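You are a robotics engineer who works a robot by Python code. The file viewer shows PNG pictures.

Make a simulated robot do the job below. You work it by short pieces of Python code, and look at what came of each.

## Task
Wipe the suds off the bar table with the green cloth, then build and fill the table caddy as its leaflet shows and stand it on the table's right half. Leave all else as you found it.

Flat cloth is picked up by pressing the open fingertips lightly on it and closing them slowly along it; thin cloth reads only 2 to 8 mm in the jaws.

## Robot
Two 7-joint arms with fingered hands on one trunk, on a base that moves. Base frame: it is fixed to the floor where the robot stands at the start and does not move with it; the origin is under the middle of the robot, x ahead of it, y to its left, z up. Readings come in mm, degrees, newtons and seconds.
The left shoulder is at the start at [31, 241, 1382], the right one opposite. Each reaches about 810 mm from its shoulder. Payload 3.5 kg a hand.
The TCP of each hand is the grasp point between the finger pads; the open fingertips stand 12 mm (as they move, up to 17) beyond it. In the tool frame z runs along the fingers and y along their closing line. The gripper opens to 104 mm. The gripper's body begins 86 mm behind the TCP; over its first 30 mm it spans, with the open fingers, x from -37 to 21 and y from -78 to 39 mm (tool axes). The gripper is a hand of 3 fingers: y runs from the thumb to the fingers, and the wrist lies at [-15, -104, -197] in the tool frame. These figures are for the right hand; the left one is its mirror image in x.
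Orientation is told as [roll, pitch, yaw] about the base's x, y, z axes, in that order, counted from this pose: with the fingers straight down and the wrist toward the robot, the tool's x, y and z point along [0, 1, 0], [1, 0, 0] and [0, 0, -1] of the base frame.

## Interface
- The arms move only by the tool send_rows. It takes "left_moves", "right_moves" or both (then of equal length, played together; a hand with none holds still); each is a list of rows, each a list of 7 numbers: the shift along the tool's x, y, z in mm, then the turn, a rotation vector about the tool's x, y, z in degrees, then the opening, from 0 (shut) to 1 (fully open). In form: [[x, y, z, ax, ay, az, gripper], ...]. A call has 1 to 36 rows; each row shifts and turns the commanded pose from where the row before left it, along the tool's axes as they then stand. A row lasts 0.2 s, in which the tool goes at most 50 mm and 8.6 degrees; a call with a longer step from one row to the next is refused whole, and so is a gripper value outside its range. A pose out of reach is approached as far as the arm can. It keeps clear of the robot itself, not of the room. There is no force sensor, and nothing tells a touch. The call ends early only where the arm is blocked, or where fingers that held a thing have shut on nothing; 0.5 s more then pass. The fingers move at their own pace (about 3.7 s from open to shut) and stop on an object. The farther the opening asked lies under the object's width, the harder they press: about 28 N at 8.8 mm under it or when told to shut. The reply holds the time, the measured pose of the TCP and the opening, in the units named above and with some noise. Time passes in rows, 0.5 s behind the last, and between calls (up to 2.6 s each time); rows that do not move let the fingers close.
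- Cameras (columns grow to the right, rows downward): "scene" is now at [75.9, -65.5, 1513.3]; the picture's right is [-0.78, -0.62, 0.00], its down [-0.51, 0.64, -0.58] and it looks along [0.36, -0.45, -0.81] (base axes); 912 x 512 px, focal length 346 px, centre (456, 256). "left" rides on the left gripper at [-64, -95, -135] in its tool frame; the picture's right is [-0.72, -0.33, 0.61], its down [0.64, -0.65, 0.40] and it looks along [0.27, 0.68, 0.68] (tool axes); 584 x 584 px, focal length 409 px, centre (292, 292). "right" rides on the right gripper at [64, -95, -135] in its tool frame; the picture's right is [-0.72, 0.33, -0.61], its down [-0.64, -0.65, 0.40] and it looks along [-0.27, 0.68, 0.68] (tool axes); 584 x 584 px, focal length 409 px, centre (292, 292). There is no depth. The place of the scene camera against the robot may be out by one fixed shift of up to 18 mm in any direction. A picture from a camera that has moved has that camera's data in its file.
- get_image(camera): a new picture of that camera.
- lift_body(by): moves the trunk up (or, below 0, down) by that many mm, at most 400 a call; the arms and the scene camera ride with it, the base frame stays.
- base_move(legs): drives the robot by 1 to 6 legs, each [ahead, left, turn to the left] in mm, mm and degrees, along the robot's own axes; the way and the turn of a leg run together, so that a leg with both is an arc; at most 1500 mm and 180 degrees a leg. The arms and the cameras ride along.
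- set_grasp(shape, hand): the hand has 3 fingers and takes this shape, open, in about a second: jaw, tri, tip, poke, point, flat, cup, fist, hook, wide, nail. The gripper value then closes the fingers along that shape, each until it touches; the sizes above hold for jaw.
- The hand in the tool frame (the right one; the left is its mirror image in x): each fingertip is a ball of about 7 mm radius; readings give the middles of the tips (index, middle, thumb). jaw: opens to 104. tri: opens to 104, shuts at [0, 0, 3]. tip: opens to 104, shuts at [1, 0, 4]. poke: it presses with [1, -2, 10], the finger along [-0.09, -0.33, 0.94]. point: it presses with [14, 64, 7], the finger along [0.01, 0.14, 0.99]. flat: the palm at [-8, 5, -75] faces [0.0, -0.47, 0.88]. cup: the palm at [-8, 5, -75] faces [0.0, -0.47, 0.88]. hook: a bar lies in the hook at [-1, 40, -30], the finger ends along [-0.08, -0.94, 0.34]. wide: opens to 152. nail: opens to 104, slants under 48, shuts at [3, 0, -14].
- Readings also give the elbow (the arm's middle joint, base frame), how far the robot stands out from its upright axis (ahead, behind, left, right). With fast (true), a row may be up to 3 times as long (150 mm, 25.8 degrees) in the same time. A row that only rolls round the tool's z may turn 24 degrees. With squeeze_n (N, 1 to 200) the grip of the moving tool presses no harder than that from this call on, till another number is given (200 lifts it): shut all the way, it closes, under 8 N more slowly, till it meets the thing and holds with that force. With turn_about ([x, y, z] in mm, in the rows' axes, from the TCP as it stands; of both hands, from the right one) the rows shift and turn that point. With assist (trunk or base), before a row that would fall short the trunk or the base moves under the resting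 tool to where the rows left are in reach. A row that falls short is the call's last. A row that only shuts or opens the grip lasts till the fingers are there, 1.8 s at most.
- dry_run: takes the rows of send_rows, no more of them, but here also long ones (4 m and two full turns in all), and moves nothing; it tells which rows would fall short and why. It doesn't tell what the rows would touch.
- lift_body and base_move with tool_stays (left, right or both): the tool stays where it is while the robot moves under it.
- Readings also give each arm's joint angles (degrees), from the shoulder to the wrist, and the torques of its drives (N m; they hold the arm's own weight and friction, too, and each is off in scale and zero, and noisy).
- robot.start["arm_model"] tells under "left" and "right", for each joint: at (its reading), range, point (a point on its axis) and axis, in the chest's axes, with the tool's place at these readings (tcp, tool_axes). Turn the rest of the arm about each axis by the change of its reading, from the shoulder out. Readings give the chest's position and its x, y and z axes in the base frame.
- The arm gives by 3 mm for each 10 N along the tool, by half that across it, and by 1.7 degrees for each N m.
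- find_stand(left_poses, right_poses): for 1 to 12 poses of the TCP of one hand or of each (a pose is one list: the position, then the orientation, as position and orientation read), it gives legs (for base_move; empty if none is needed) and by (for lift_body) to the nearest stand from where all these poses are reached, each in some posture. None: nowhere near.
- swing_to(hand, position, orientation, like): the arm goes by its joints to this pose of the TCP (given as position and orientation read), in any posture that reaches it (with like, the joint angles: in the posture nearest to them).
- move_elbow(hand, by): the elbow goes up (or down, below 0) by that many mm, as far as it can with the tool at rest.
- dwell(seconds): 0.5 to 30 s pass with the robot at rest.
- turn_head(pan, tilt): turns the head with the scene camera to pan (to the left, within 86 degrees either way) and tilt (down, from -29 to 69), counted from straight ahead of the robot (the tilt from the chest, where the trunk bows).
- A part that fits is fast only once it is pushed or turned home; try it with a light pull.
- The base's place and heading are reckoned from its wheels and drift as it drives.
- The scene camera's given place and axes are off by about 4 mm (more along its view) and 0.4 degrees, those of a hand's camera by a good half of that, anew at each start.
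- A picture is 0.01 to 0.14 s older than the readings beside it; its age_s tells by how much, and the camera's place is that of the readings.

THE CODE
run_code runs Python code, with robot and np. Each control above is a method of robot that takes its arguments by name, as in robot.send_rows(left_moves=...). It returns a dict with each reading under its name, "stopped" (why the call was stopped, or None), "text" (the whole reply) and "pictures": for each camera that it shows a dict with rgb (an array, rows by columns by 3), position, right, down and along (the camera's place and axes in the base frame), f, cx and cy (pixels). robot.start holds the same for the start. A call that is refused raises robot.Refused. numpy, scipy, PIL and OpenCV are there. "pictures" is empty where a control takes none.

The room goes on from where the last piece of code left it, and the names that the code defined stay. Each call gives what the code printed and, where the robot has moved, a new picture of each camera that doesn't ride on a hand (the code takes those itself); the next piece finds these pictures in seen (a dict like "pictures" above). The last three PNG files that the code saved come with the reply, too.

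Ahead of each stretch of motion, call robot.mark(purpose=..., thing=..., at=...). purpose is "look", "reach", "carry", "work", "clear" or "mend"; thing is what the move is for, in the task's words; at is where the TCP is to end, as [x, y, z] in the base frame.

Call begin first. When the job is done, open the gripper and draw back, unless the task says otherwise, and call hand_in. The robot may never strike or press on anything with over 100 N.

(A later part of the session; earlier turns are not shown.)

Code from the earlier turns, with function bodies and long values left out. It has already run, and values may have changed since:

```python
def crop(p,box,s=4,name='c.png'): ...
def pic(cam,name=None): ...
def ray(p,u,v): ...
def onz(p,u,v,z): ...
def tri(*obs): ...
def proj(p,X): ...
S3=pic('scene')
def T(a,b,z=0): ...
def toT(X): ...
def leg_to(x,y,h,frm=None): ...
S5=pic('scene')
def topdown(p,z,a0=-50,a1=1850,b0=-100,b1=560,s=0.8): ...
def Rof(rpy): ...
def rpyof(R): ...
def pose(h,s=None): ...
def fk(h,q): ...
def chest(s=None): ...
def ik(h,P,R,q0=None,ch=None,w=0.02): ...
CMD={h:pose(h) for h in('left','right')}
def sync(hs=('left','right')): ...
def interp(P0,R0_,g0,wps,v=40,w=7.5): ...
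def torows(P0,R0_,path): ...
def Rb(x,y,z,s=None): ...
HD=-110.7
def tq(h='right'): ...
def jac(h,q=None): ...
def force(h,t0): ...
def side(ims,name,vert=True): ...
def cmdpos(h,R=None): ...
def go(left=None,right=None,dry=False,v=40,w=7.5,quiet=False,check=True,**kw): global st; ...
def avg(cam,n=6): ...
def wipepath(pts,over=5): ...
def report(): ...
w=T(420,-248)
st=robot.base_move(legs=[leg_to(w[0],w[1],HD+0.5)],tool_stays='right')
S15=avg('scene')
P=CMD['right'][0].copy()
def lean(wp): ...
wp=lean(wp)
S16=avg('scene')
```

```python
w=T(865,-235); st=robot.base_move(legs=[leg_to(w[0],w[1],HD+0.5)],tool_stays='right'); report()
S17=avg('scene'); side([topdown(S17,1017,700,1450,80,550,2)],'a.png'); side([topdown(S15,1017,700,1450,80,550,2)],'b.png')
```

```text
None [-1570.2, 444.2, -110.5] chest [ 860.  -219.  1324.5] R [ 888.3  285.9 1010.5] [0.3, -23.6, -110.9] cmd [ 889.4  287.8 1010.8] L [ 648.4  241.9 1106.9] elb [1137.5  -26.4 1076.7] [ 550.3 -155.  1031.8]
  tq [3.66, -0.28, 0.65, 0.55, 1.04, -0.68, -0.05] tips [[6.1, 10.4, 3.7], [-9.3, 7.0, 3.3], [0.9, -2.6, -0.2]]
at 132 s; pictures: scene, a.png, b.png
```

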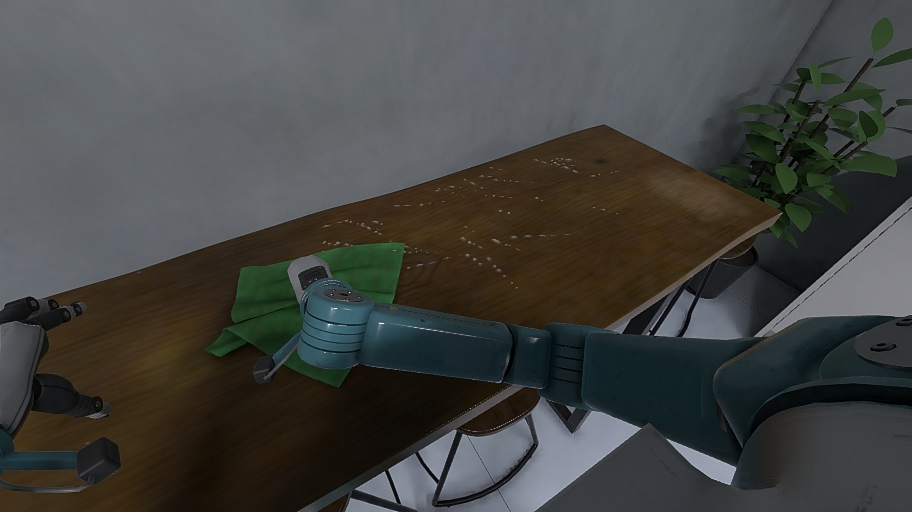

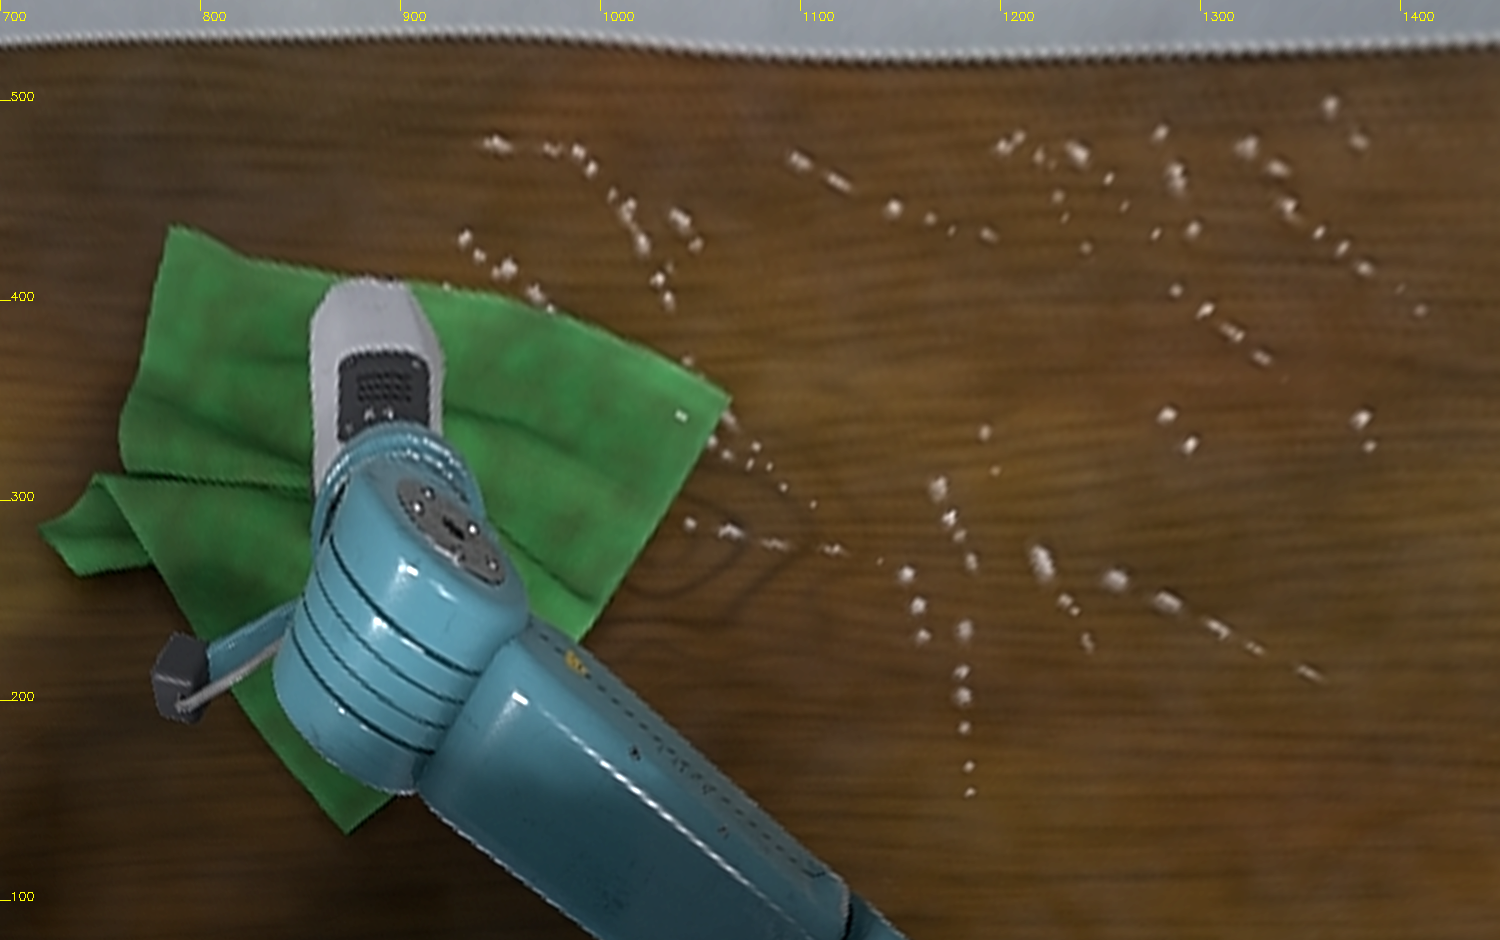

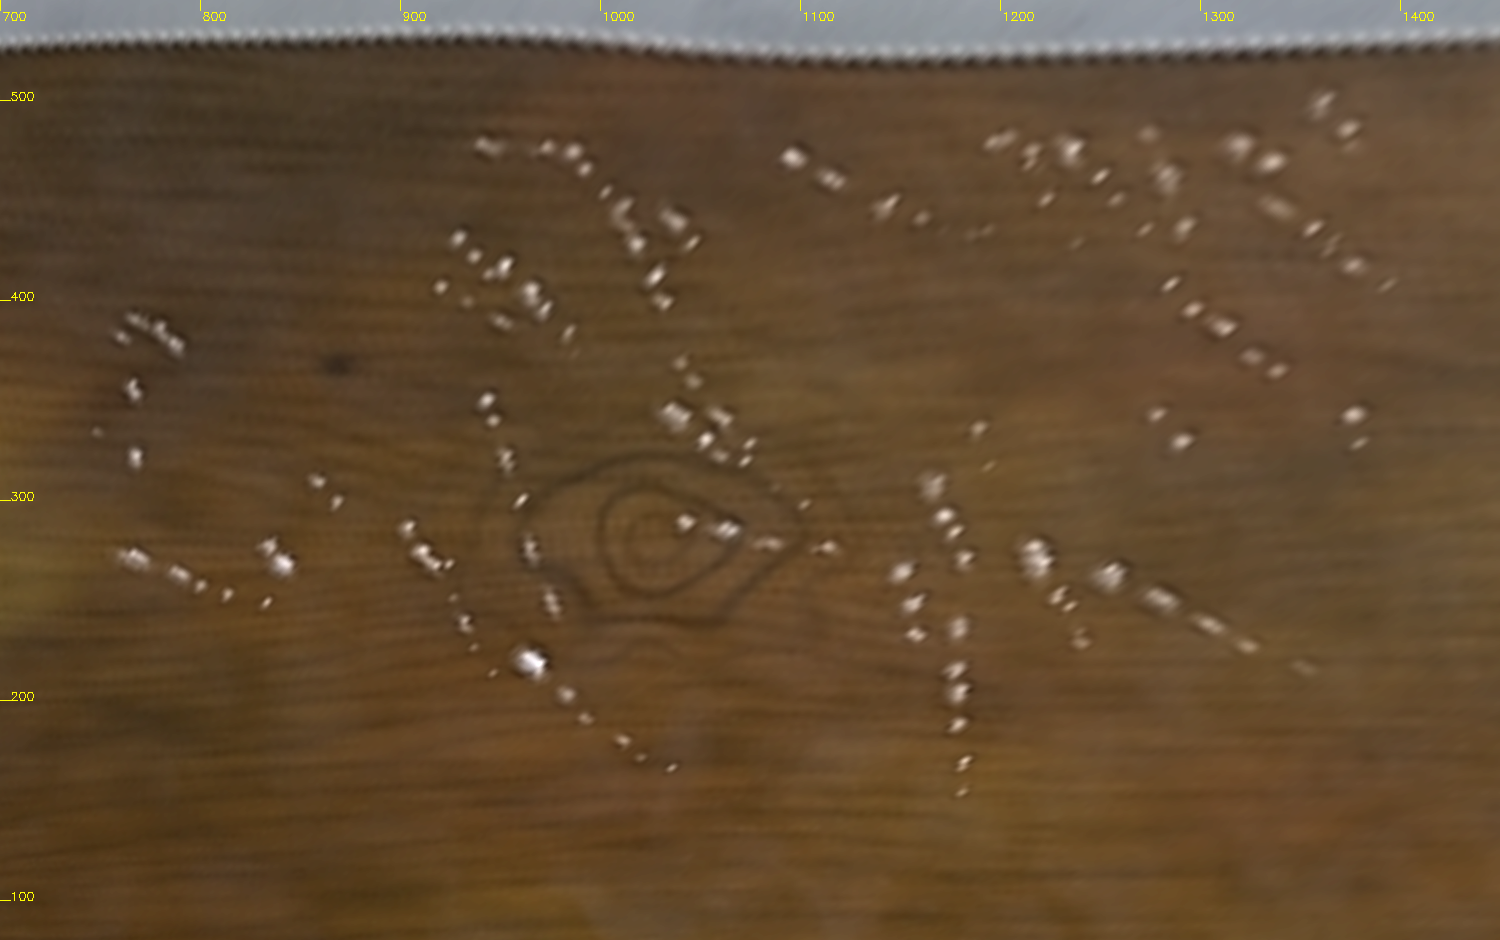

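```python
CMD['right']=(cmdpos('right'),pose('right')[1]); sync(['left'])
robot.mark(purpose='work',thing='wipe the suds off the bar table',at=T(1375,207,1011).tolist())
P=CMD['right'][0].copy(); P[2]=1005
wp=lean([(P,None,0)]+wipepath([(907,286),(922,268),(935,239),(948,215),(968,219),(996,191),(1039,166),(979,246),(968,275),(946,350),(953,389),(923,406),(932,431),(968,405),(990,375),(947,478),(989,474),(1019,434),(1044,436),(1030,408),(1048,362),(1040,342),(1062,334),(1106,298),(1045,288),(1117,275),(1153,263),(1162,232),(1185,152),(1182,235),(1185,270),(1169,306),(1196,316),(1192,334),(1100,470),(1147,446),(1195,433),(1243,427),(1229,452),(1202,478),(1238,474),(1262,447),(1278,433),(1283,343),(1295,328),(1220,272),(1244,228),(1257,260),(1360,211)]))
if go(right=wp,v=24,dry=True): go(right=wp,v=24); tq(); print(toT(st['right_elbow']))
S18=avg('scene'); side([topdown(S18,1017,700,1450,80,550,2)],'a.png')
print('plant',toT(onz(S3,423,222,0)),toT(tri((S17,882,18),(S5,865,58))[0]))
```

```text
134 rows (step 4 ) ['every row is in reach']
right pos [-2211.8   216.6  1010.2] err [-0.2  2.   4.6] rpy [0.1, -23.4, -110.8] gap 2.4 q [-3.7, 97.8, -37.1, 102.3, -57.7, -17.1, 153.1]
  tq [1.05, 10.47, 1.4, -1.47, 0.15, 0.55, -0.18] tips [[6.4, 11.7, 4.0], [-9.3, 7.0, 3.3], [2.1, -1.2, 0.1]]
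[1402.6 -172.  1344.4]
plant [2720.3  271.8    0. ] [2726.4  343.2 1226.9]
at 161 s; pictures: scene, a.png
```

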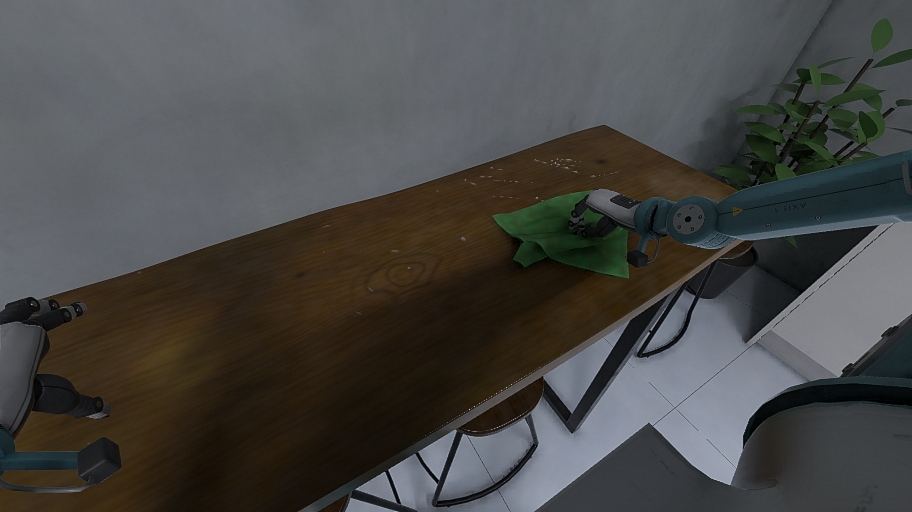

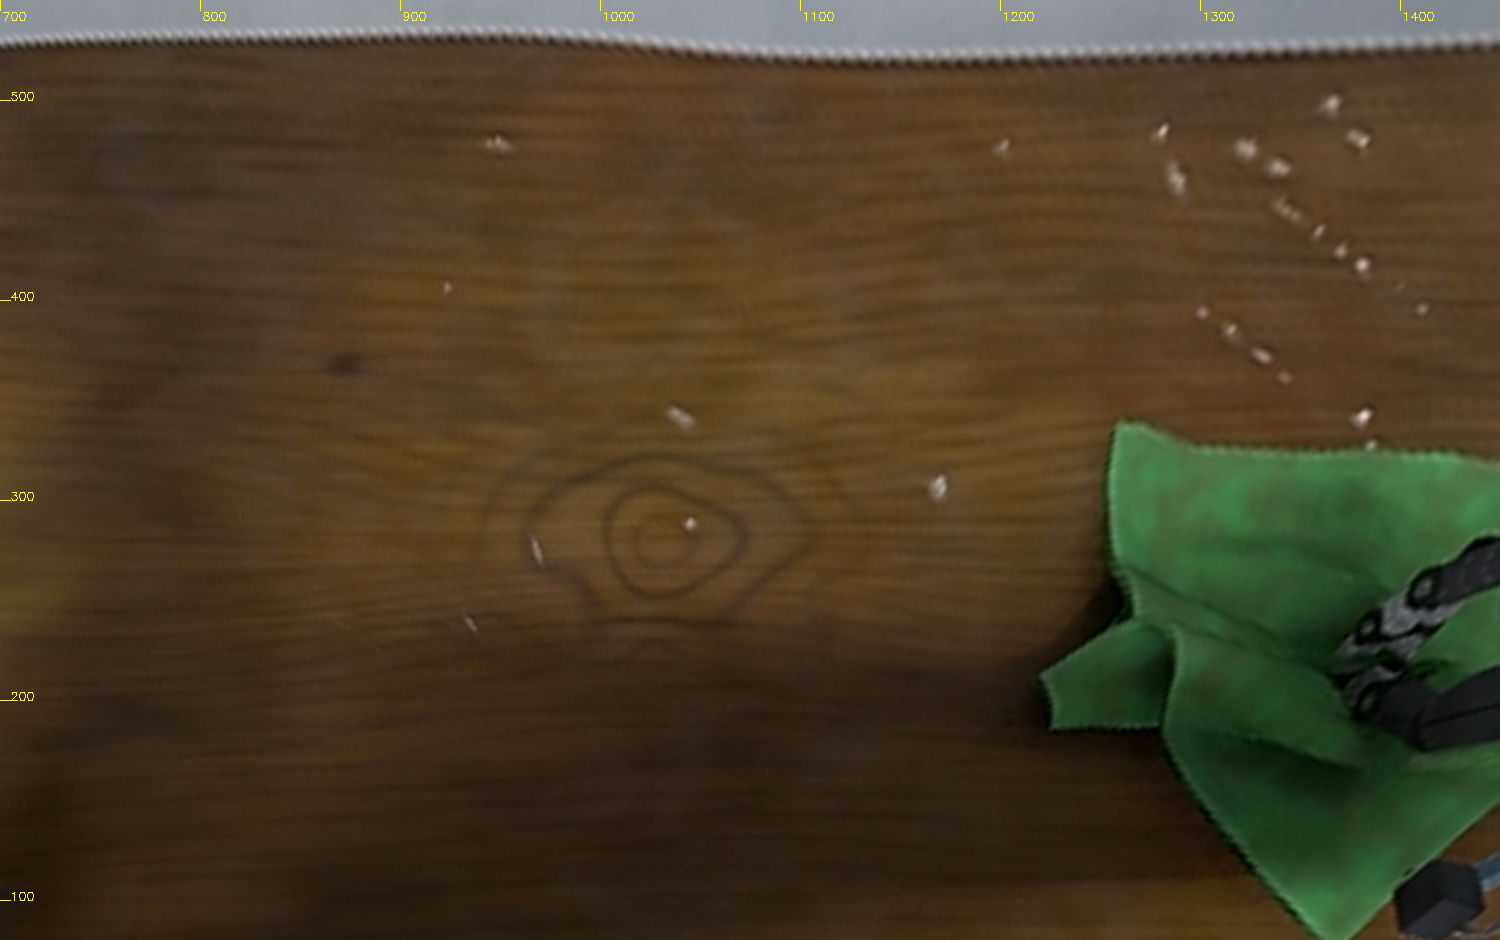

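```python
OFF=np.array([-6,5.])
robot.mark(purpose='work',thing='wipe the suds off the bar table',at=T(1335,365,1011).tolist())
wp=lean(wipepath([(1175,305),(1155,304),(1045,288),(932,238),(966,275),(1042,343),(922,406),(944,478),(1202,477),(1280,483),(1289,458),(1302,394),(1342,361)],over=8))
if go(right=wp,v=22,dry=True): go(right=wp,v=22); tq(); print(toT(st['right_elbow']))
S19=avg('scene'); side([topdown(S19,1017,700,1450,80,550,2)],'a.png'); pic('right','r.png');
```

```text
68 rows (step 2 ) ['every row is in reach']
right pos [-2239.3    67.3  1010.2] err [ 1.5 -1.1  5.8] rpy [0.1, -23.8, -110.9] gap 2.3 q [53.4, 68.3, -69.2, 76.0, 49.4, -11.8, 33.8]
  tq [3.87, 8.24, 0.79, -1.03, -0.14, -1.25, -0.24] tips [[7.5, 10.6, 5.0], [-9.3, 7.0, 3.3], [2.1, -1.2, 0.1]]
[1370.   -84.3 1244.1]
at 176 s; pictures: scene, a.png, r.png
```

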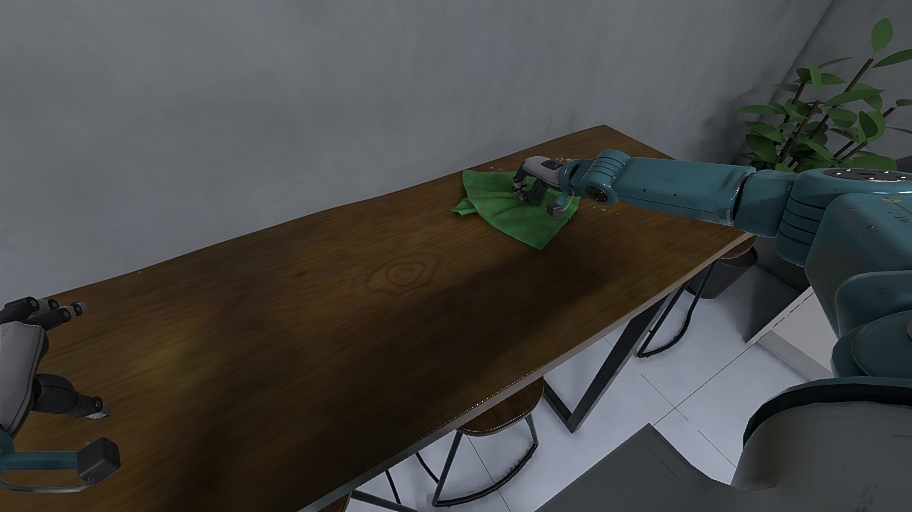

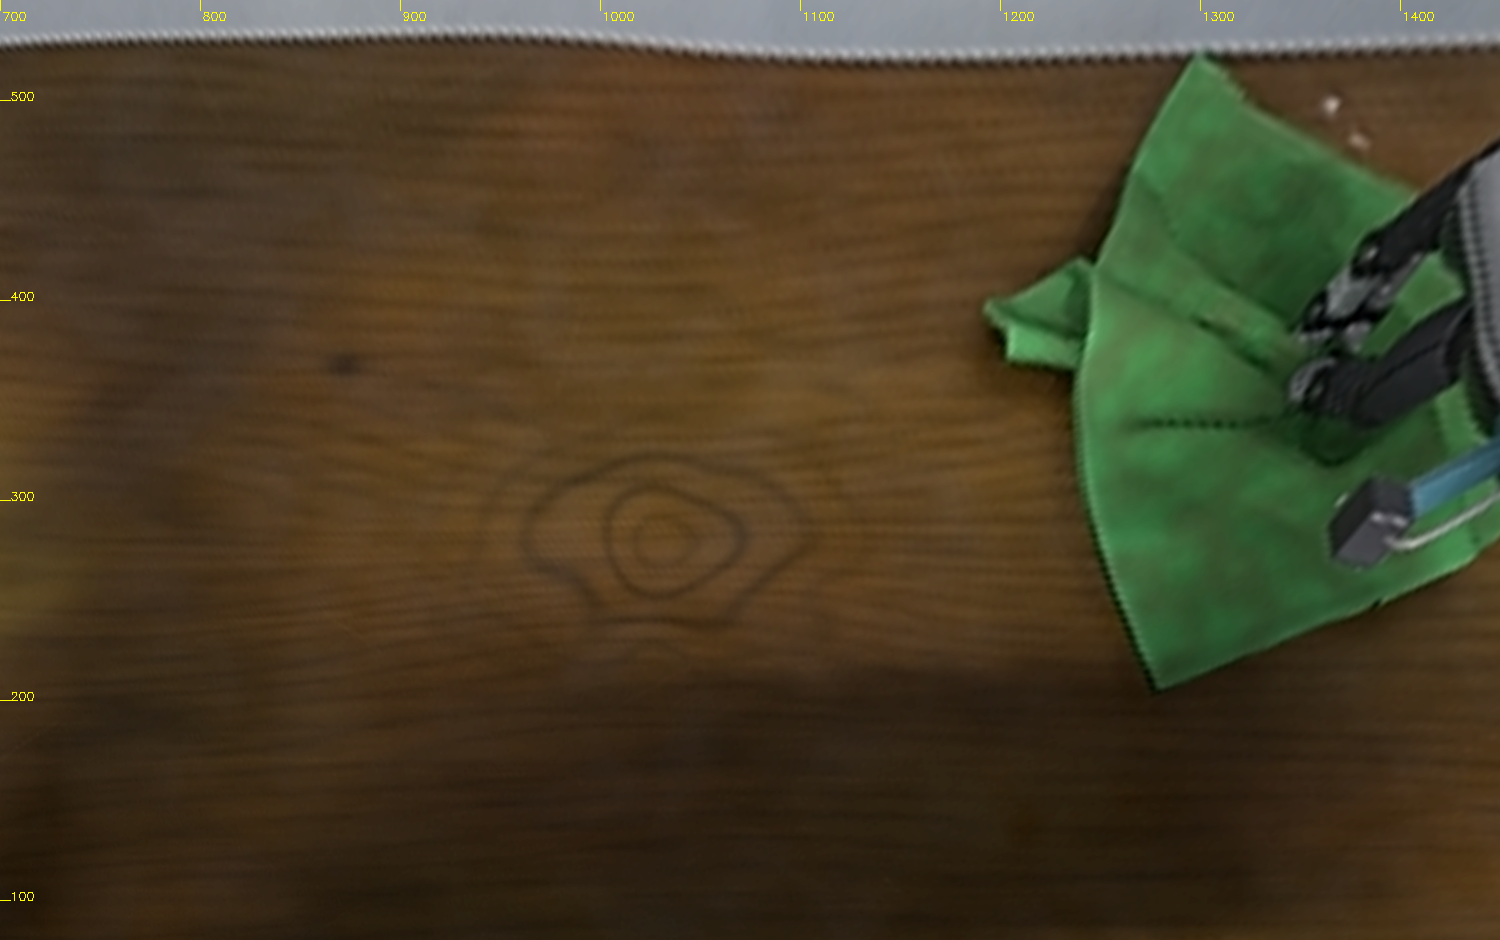

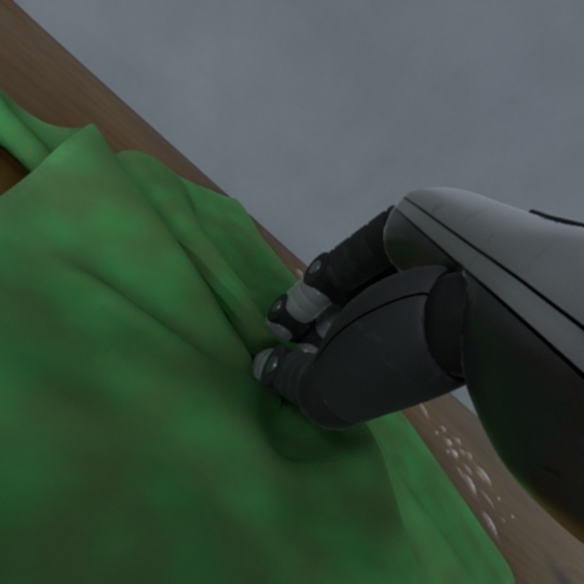

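```python
w=T(1225,-232); st=robot.base_move(legs=[leg_to(w[0],w[1],HD+0.5)],tool_stays='right'); report()
S20=avg('scene'); side([topdown(S20,1017,1080,1830,80,560,2)],'a.png'); side([topdown(S17,1017,1080,1830,80,560,2)],'b.png')
```

```text
None [-1910.6, 569.7, -110.8] chest [1222.8 -215.5 1324. ] R [1352.6  348.5 1010.8] [0.2, -23.6, -111.3] cmd [1352.6  349.8 1009.8] L [1010.6  246.1 1107. ] elb [1581.7    0.1 1121.7] [ 910.5 -152.1 1034.7]
  tq [5.95, 2.64, 1.51, -0.21, 0.6, -0.87, -0.13] tips [[7.5, 10.6, 5.0], [-10.8, 6.3, 1.9], [2.1, -1.2, 0.1]]
at 184 s; pictures: scene, a.png, b.png
```

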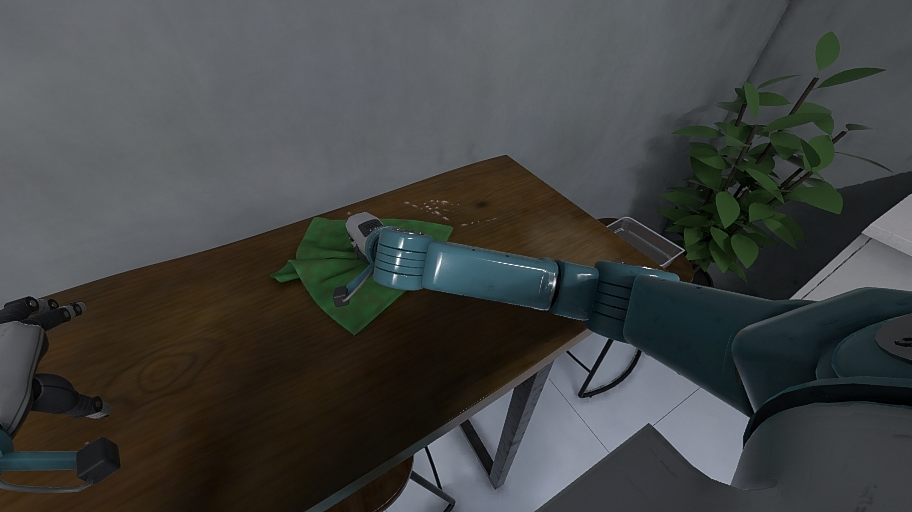

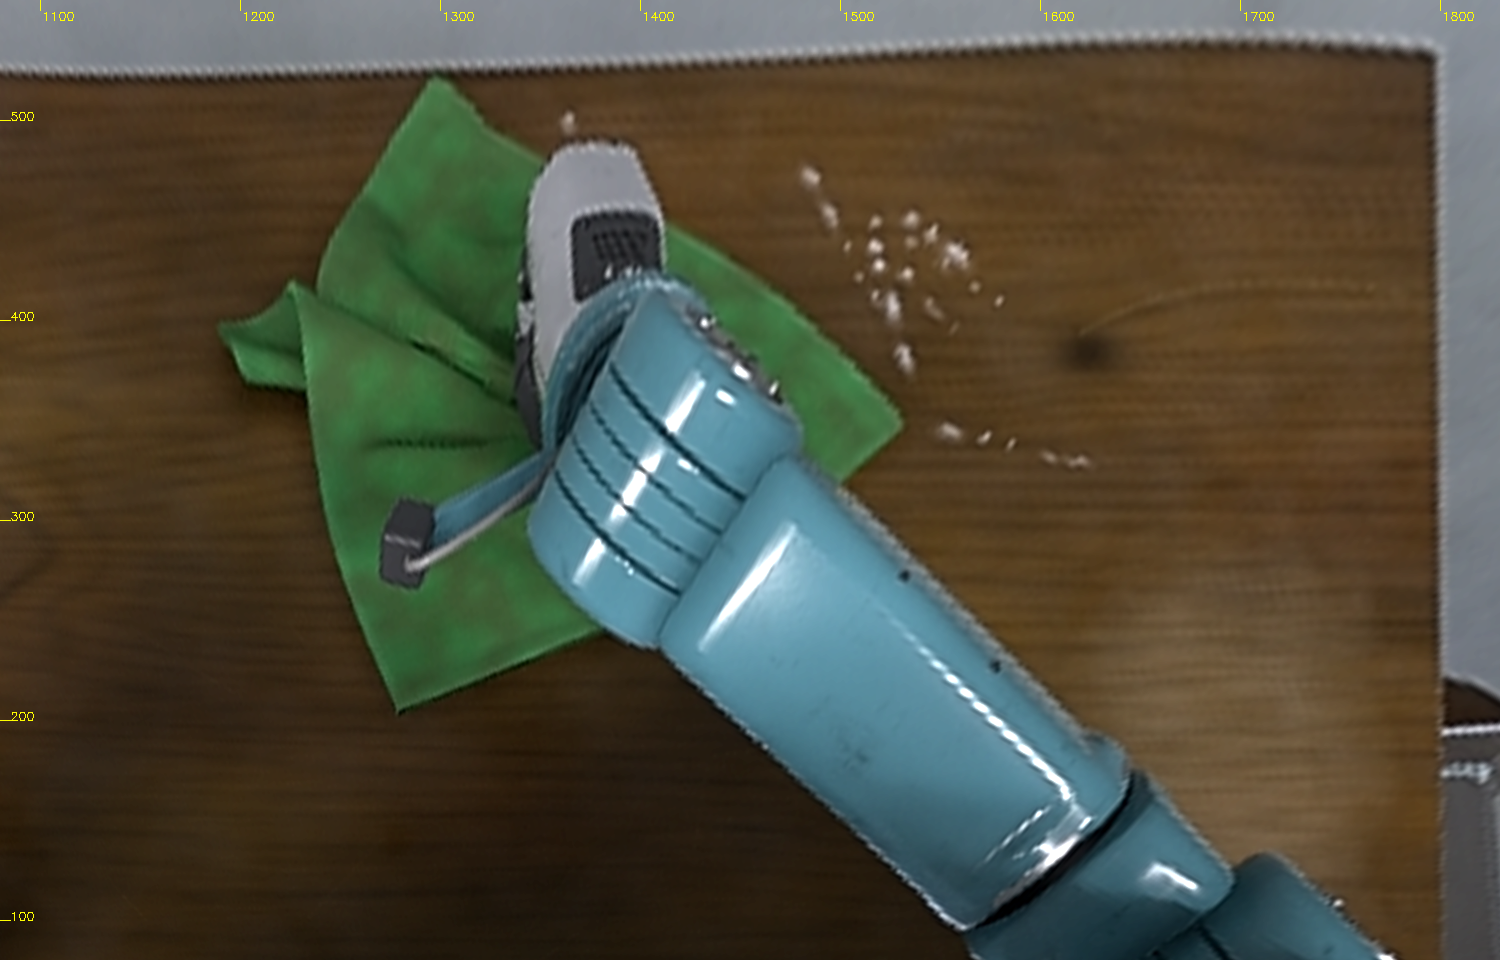

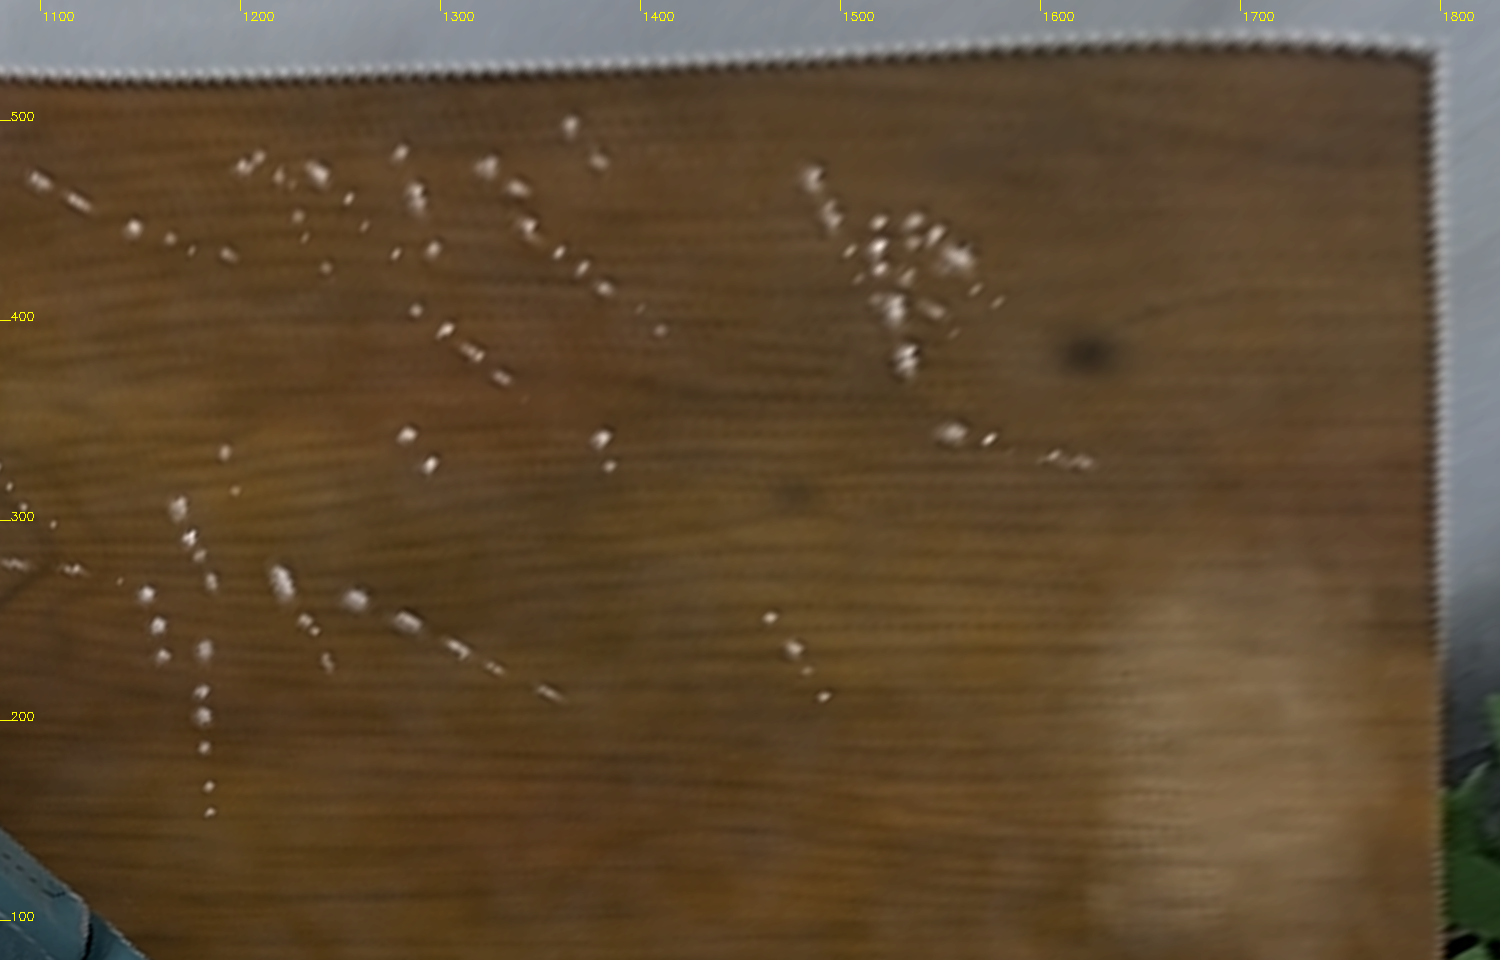

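```python
CMD['right']=(cmdpos('right'),pose('right')[1]); sync(['left'])
robot.mark(purpose='work',thing='wipe the suds off the bar table',at=T(1260,215,1011).tolist())
P=CMD['right'][0].copy(); P[2]=1004.5
wp=lean([(P,None,0)]+wipepath([(1385,325),(1381,345),(1410,395),(1345,447),(1322,478),(1341,467),(1364,499),(1380,480),(1484,473),(1510,422),(1527,405),(1520,445),(1537,449),(1558,433),(1579,410),(1557,396),(1535,424),(1532,381),(1553,345),(1622,329),(1492,211),(1464,252),(1255,220)],over=8))
if go(right=wp,v=22,dry=True): go(right=wp,v=22); tq(); print(toT(st['right_elbow']))
S21=avg('scene'); side([topdown(S21,1017,1080,1830,0,560,2)],'a.png'); pic('right','r.png');
```

```text
79 rows (step 3 ) ['every row is in reach']
right pos [-2098.3   159.4  1010.4] err [-0.5 -1.5  4.8] rpy [0.2, -23.4, -110.7] gap 2.0 q [33.7, 17.4, -66.8, 117.6, -20.5, -89.7, 66.4]
  tq [3.82, -1.45, 0.09, 1.63, 1.22, 0.11, 0.03] tips [[7.5, 10.6, 5.0], [-10.7, 5.9, 2.9], [2.1, -1.2, 0.1]]
[1526.4  -33.4 1072.7]
at 201 s; pictures: scene, a.png, r.png
```

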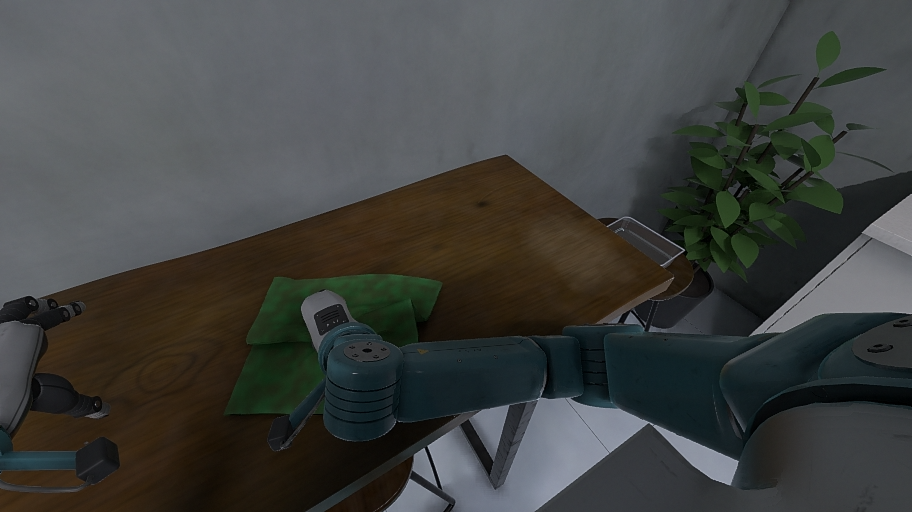

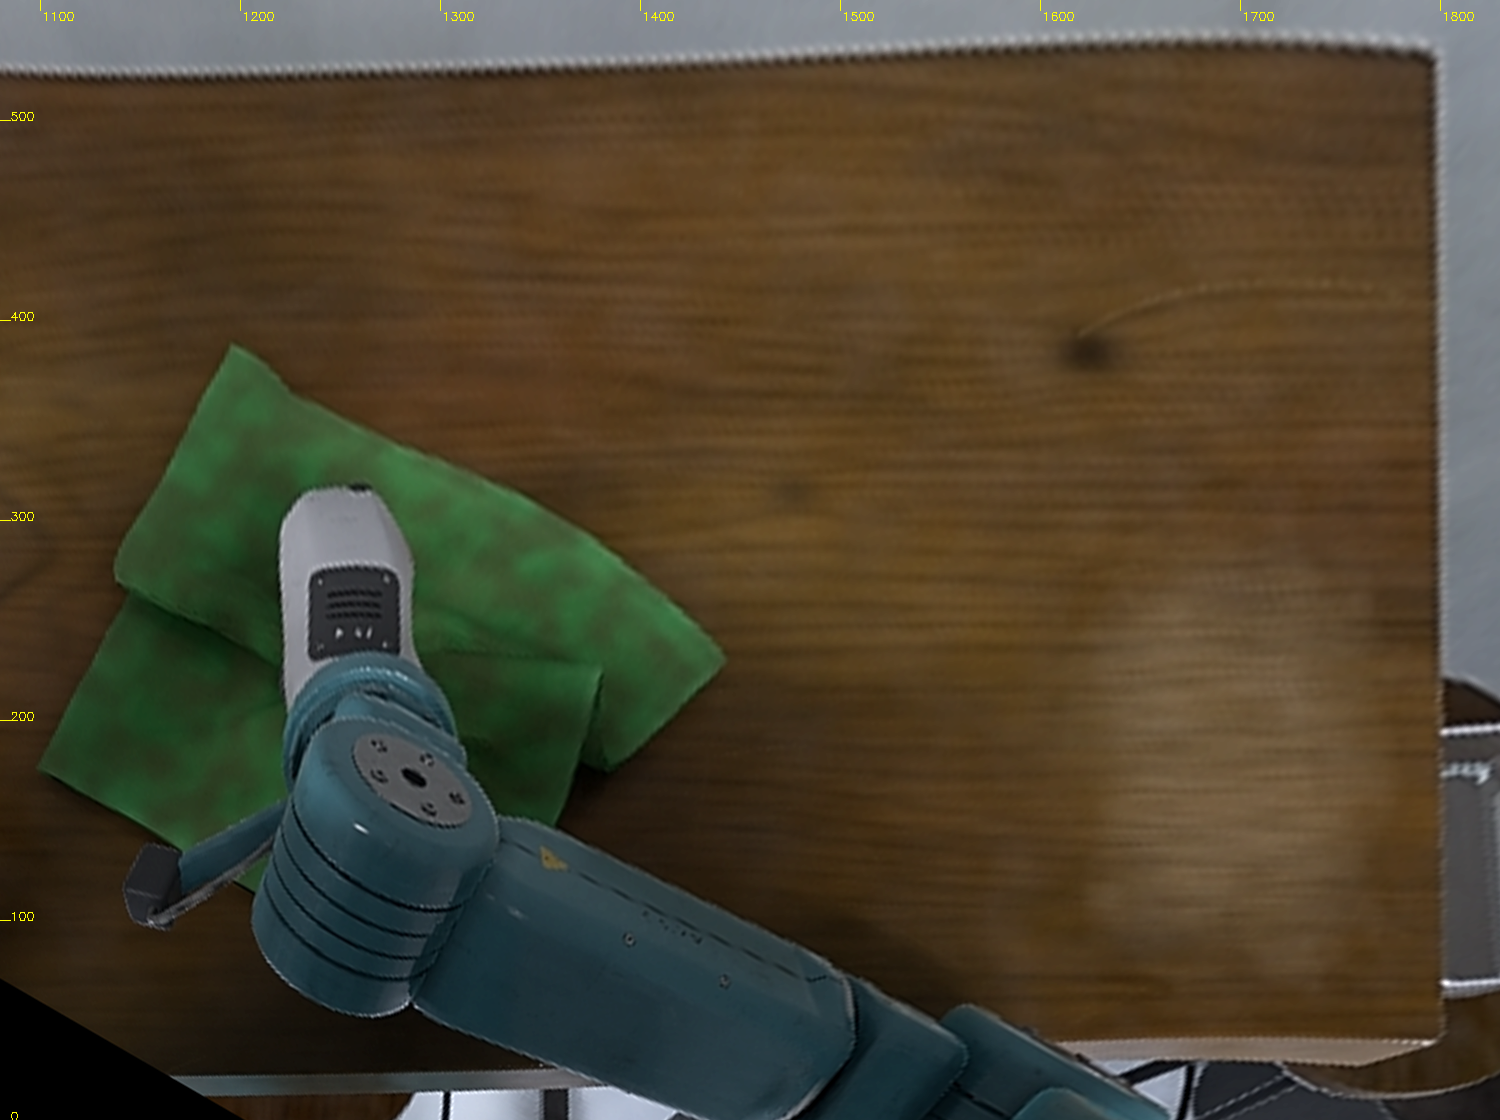

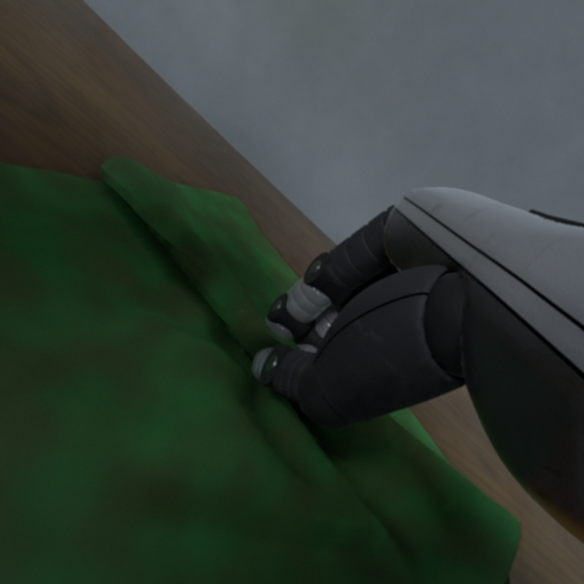

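```python
robot.mark(purpose='carry',thing='green cloth',at=T(260,200,1020).tolist())
P=CMD['right'][0].copy(); P[2]=1020
go(right=[(P,None,0)])
w=T(780,-240); st=robot.base_move(legs=[leg_to(w[0],w[1],HD+0.3)]); report()
S22=avg('scene'); side([topdown(S22,1017,780,1530,0,560,2)],'a.png'); pic('right','r.png');
```

```text
right pos [-2096.9   159.8  1019. ] err [ 0.9 -1.1 -1. ] rpy [0.2, -22.9, -110.5] gap 1.7 q [34.4, 16.8, -66.0, 118.7, -19.4, -91.4, 65.0]
None [-1507.3, 421.7, -110.4] chest [ 793.5 -219.6 1322.3] R [ 821.1  209.4 1018.9] [0.1, -23.1, -110.2] cmd [ 819.5  208.6 1019.5] L [ 580.5  239.6 1105.7] elb [1093.9  -35.8 1073.5] [ 479.4 -160.8 1031.4]
  tq [8.27, -1.19, 3.29, 3.84, -0.7, 0.41, 0.09] tips [[7.5, 10.6, 5.0], [-10.7, 5.9, 2.9], [2.1, -1.2, 0.1]]
at 204 s; pictures: scene, a.png, r.png
```

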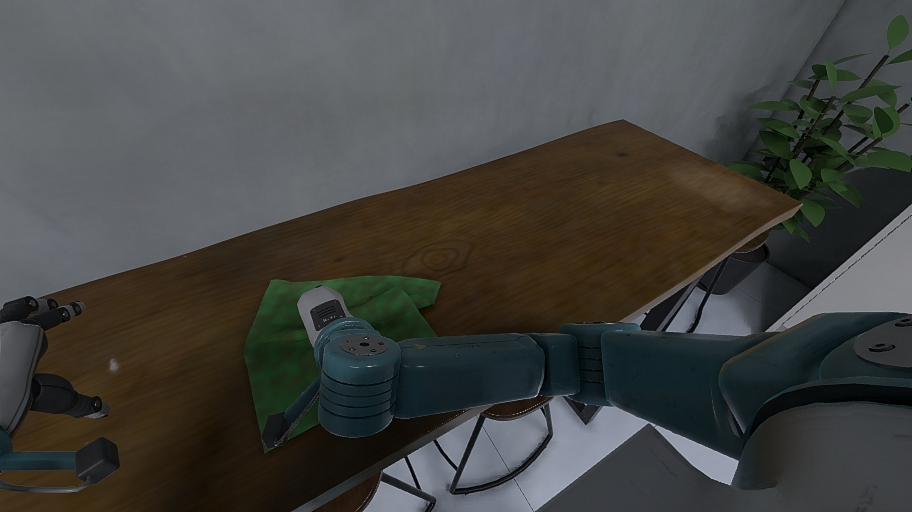

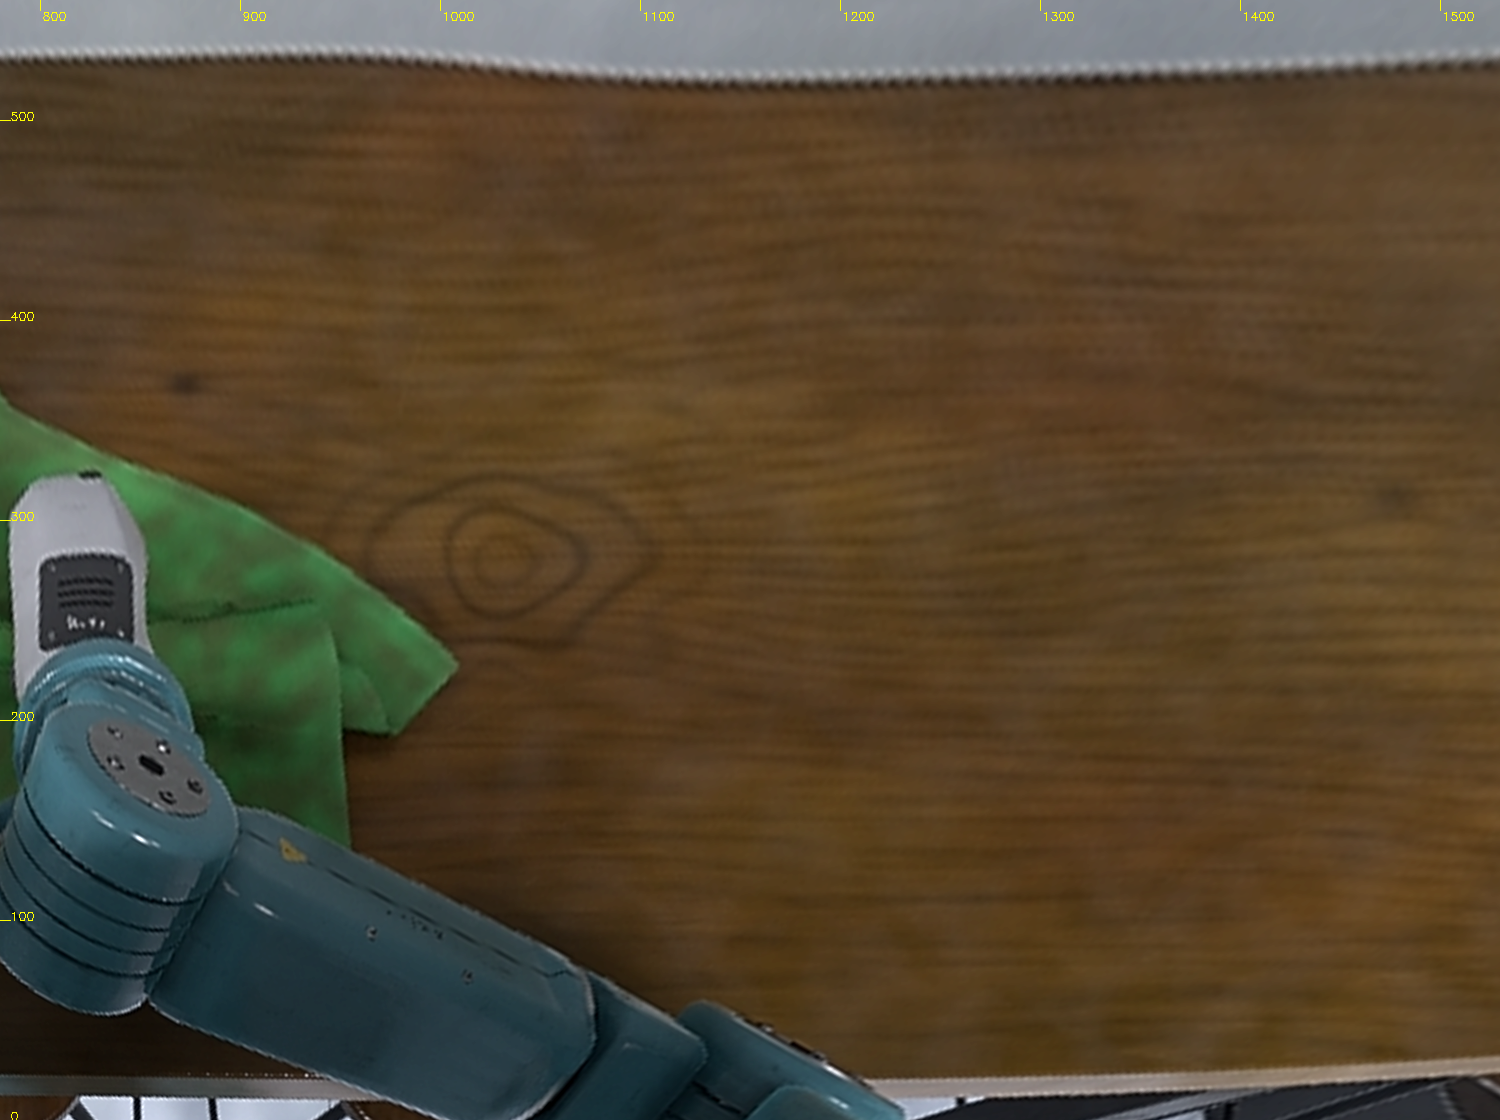

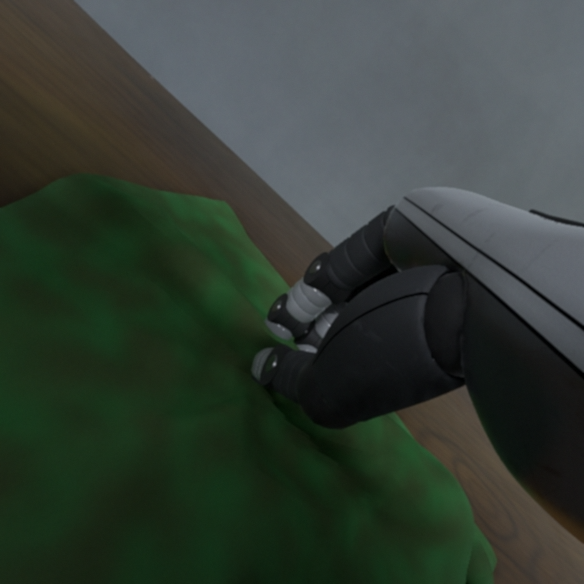

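```python
w=T(185,-246); st=robot.base_move(legs=[leg_to(w[0],w[1],HD+0.3)]); report()
S23=avg('scene'); side([topdown(S23,1017,150,900,0,560,2)],'a.png'); side([topdown(S22,1017,150,900,0,560,2)],'b.png')
```

```text
None [-955.1, 221.4, -110.6] chest [ 203.7 -226.7 1322.8] R [ 230.4  201.1 1020.4] [0.1, -23.0, -110.2] cmd [ 231.1  201.1 1019.5] L [ -11.   232.5 1104.9] elb [ 501.3  -40.7 1074.7] [-106.  -166.8 1030.3]
  tq [8.4, -1.44, 3.4, 3.88, -0.82, 0.31, 0.08] tips [[7.5, 10.6, 5.0], [-10.7, 5.9, 2.9], [2.1, -1.2, 0.1]]
at 208 s; pictures: scene, a.png, b.png
```

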